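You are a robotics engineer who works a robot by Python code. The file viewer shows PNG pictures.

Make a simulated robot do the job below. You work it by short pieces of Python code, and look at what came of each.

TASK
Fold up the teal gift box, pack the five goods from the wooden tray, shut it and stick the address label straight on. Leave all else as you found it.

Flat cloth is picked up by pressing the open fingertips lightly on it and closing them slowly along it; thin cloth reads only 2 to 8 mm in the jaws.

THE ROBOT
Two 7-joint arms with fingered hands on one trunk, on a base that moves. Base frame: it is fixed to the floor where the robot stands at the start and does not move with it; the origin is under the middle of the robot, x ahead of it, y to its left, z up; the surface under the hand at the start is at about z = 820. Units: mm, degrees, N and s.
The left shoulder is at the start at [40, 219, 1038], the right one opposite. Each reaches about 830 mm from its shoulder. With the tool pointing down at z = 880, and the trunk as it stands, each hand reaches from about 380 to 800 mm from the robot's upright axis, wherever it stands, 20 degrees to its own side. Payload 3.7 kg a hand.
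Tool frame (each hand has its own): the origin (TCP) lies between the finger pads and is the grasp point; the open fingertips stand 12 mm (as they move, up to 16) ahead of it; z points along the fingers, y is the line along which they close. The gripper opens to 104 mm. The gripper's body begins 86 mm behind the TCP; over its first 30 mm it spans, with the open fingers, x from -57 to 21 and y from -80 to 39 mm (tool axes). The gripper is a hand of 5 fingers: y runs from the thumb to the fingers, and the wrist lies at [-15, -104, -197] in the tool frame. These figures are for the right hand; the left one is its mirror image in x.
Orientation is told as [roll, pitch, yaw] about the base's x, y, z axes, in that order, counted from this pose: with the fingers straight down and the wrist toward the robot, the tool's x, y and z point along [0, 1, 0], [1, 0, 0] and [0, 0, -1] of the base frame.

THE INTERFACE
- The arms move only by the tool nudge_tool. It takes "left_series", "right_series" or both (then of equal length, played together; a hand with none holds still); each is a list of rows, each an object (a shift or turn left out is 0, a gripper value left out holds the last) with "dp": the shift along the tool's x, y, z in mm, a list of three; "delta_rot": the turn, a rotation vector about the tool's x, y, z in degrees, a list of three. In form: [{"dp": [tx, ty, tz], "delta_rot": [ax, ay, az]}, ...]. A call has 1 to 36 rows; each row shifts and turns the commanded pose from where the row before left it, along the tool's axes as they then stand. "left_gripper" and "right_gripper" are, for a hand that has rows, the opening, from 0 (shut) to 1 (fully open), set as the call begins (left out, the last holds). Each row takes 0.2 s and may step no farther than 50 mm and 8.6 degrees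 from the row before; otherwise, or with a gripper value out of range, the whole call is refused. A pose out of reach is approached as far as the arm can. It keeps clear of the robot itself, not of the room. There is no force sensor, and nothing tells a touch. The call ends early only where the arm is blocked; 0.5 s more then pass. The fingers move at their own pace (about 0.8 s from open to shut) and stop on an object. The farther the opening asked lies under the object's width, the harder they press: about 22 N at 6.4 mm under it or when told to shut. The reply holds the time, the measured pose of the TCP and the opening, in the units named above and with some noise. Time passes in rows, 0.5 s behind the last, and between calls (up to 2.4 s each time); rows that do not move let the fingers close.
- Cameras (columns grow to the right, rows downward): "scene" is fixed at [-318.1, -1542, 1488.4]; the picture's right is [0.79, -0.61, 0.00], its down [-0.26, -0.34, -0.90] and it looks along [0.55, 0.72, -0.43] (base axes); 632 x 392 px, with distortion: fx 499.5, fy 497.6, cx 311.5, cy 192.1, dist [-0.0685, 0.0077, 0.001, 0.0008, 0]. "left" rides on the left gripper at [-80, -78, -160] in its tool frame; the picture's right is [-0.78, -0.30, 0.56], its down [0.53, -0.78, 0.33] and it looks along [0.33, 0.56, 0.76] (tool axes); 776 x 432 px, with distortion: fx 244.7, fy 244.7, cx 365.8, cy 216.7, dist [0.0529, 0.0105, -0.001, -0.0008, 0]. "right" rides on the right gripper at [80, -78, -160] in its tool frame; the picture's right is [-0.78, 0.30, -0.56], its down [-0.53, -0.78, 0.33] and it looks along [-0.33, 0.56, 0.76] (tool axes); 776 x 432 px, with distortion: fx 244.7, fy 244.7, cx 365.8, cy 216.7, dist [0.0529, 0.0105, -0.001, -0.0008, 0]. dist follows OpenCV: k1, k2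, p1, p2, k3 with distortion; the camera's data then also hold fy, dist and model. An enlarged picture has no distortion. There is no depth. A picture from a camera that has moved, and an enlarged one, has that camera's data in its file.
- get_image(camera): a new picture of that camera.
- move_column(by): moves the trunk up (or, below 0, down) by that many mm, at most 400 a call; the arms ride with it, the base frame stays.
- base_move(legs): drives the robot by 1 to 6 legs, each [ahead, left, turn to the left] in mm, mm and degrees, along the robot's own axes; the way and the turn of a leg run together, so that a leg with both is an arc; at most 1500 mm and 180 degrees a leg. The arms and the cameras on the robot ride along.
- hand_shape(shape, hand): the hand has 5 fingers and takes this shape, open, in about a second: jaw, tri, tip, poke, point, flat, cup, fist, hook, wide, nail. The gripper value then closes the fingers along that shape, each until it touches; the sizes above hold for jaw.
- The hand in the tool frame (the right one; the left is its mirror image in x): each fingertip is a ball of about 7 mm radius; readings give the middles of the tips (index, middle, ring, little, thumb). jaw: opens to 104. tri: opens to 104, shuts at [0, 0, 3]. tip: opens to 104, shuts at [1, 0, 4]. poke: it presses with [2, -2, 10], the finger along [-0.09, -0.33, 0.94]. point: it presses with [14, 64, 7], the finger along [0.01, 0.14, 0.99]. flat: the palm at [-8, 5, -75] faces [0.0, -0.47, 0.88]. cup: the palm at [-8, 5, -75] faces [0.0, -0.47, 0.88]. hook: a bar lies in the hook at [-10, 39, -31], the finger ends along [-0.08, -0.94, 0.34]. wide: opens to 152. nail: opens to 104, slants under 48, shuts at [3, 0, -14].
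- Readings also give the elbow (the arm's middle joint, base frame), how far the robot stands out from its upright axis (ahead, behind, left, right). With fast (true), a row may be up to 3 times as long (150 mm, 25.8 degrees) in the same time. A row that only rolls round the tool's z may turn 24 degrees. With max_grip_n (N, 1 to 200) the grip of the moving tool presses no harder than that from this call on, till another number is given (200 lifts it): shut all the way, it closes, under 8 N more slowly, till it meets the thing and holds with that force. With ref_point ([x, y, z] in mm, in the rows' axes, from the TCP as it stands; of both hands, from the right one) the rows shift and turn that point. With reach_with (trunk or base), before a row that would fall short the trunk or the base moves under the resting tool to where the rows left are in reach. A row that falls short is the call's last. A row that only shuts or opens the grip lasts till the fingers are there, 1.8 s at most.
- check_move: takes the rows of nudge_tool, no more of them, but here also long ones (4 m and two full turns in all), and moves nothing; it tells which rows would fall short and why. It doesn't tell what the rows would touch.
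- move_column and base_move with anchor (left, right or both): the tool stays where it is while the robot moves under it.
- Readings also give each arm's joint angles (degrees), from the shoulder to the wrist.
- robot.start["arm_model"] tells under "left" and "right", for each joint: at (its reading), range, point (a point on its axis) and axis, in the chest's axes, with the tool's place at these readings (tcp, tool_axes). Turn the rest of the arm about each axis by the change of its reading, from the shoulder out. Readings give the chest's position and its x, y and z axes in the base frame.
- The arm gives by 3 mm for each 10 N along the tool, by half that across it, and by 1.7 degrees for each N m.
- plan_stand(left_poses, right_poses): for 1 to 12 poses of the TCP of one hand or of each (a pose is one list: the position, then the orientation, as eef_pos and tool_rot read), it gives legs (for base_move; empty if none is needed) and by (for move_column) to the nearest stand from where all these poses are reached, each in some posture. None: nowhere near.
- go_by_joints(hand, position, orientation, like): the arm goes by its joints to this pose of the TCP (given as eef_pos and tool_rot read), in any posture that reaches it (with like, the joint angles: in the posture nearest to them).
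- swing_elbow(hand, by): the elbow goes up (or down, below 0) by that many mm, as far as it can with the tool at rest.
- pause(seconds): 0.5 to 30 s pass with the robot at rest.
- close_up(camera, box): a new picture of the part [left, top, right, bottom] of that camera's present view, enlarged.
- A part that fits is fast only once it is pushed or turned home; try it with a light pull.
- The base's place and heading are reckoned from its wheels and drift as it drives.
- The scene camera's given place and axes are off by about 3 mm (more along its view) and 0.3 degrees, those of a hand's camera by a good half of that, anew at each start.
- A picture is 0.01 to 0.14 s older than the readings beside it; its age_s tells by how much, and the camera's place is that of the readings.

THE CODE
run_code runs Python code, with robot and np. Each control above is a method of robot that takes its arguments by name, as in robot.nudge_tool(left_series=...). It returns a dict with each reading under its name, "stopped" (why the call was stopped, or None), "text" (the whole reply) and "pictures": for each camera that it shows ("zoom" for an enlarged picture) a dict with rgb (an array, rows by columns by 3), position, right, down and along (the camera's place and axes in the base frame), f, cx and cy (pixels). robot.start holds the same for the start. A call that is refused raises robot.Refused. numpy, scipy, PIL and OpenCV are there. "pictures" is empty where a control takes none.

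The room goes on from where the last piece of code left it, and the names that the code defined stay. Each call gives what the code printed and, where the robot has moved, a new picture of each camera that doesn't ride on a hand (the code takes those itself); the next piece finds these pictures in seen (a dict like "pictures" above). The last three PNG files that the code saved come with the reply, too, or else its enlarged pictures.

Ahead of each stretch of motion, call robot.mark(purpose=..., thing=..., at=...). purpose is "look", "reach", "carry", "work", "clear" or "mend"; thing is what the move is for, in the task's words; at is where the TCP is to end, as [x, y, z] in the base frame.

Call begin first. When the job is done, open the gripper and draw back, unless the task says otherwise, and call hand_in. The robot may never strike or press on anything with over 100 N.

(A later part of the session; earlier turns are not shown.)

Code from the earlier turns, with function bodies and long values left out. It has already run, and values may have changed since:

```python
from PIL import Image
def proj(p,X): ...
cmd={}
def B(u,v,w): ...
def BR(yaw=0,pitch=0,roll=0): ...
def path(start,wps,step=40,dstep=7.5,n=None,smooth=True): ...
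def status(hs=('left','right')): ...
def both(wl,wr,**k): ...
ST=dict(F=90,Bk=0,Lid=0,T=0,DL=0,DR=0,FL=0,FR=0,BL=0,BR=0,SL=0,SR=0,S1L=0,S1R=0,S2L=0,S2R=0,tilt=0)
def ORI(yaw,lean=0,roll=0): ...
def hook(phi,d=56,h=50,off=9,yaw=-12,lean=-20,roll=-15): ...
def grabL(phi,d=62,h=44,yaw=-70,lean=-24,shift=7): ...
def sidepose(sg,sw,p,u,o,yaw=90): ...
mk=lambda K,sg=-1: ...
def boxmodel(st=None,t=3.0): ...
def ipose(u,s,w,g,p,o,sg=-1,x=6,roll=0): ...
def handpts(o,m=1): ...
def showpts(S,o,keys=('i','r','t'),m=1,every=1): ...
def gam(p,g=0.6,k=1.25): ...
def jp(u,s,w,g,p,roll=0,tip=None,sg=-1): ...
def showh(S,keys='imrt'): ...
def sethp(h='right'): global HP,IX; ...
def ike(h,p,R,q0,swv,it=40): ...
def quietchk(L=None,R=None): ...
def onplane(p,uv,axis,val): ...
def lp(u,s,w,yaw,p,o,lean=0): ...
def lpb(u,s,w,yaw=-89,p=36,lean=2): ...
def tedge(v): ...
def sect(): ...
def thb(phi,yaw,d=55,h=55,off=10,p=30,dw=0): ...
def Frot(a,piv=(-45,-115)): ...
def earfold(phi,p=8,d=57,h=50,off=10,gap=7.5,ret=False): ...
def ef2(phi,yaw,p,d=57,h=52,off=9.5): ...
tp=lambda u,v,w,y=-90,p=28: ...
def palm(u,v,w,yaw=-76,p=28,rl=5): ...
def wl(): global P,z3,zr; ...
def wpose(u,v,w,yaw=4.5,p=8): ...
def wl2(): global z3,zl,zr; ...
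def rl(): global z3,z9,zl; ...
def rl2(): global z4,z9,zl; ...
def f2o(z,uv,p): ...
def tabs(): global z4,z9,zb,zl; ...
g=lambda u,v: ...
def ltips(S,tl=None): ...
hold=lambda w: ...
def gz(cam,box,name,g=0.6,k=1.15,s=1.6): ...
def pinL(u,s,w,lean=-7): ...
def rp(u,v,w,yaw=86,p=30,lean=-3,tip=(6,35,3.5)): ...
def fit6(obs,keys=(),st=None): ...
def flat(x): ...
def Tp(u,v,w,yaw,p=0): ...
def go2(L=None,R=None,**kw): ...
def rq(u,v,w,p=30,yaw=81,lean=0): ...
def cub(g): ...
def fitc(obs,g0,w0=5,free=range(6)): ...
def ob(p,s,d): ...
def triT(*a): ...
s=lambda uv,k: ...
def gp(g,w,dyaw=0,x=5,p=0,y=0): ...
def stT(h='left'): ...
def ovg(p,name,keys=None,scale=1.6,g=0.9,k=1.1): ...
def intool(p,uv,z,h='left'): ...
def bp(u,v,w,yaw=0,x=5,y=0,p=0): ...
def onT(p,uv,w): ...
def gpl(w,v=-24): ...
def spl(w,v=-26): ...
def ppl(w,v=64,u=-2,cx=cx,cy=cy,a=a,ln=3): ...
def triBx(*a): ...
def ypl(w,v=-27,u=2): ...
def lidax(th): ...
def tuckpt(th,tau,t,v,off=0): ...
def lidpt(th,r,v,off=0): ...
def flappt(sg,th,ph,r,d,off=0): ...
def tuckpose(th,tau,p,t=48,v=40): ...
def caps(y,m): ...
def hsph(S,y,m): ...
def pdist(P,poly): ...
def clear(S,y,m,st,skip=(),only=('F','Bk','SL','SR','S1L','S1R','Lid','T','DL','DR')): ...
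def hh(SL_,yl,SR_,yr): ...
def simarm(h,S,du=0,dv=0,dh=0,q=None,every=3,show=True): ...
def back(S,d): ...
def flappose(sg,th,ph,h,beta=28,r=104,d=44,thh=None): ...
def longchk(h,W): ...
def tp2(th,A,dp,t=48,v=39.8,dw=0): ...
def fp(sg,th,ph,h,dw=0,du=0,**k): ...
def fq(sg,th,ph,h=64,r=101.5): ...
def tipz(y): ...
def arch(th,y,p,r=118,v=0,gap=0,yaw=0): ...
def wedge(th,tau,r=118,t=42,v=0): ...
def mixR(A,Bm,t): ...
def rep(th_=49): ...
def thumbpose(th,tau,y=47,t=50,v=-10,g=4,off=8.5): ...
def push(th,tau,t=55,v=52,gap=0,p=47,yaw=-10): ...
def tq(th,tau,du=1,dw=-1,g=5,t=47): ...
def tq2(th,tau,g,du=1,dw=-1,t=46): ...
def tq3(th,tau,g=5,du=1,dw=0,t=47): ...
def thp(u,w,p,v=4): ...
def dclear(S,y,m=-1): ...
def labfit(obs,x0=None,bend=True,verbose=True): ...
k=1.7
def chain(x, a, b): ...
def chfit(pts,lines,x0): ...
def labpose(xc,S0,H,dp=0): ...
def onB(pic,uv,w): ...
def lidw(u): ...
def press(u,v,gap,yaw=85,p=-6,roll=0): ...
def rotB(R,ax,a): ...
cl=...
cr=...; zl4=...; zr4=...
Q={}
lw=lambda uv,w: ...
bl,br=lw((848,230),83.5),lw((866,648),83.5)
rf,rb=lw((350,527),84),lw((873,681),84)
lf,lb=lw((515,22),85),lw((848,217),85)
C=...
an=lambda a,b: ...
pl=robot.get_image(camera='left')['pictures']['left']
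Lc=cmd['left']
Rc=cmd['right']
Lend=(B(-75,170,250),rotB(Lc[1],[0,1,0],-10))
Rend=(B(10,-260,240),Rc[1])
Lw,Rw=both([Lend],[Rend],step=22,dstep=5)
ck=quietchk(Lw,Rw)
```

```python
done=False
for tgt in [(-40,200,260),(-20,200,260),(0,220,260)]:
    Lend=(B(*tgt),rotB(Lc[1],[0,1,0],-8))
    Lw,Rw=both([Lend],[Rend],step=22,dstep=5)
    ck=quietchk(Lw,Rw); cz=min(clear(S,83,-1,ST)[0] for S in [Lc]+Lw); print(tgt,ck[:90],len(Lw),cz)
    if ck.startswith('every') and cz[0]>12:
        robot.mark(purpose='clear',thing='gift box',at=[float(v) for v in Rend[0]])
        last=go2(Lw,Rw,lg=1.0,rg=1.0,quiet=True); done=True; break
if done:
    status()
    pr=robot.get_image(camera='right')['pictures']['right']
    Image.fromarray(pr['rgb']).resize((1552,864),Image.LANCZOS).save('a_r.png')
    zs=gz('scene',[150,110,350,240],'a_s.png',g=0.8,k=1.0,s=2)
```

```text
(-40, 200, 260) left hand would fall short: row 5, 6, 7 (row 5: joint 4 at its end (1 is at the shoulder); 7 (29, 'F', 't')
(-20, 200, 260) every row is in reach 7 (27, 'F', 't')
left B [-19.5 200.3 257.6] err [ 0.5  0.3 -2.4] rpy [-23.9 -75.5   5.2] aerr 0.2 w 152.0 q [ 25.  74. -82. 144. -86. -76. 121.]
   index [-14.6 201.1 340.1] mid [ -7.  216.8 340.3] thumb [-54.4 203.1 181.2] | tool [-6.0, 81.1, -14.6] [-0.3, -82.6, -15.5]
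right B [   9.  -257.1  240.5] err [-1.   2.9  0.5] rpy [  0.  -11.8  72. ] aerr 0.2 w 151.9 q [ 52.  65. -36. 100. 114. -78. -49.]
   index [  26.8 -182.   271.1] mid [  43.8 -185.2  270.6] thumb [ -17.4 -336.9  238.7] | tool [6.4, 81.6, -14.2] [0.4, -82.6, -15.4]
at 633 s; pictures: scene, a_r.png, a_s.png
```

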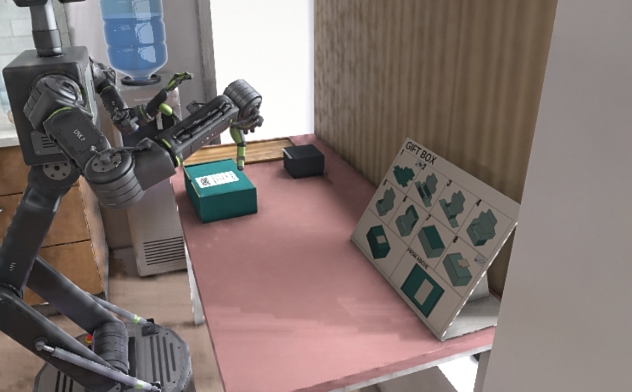

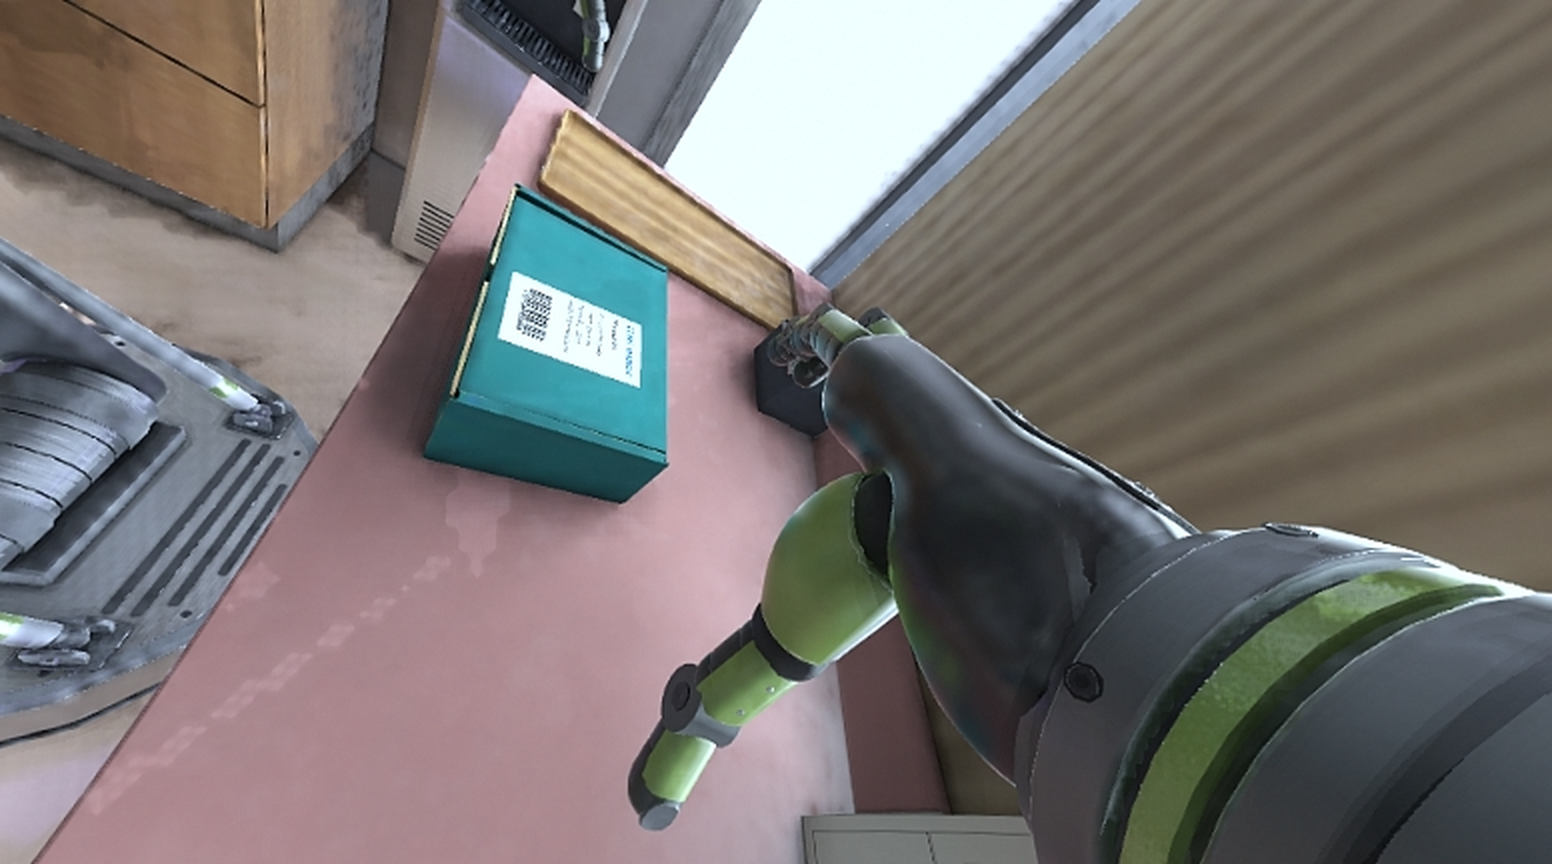

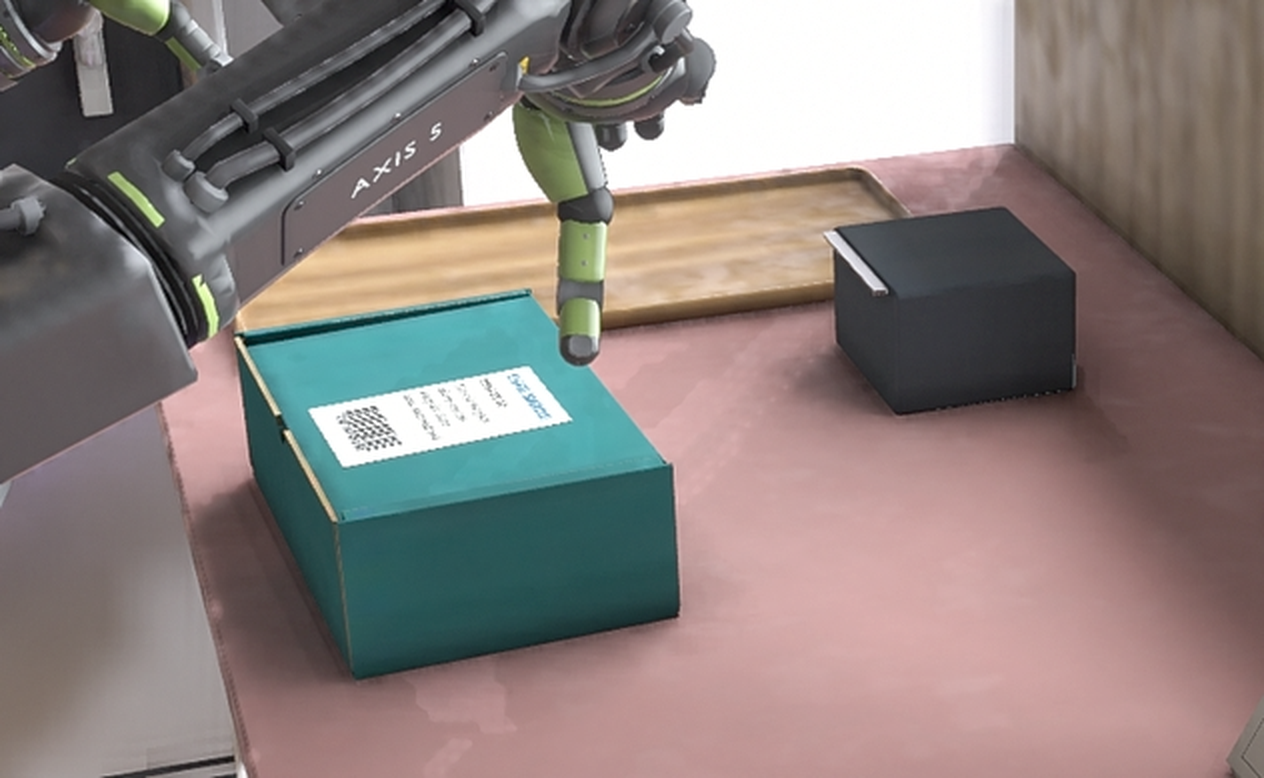

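Request:
hand_in()

```text
Handed in.
```

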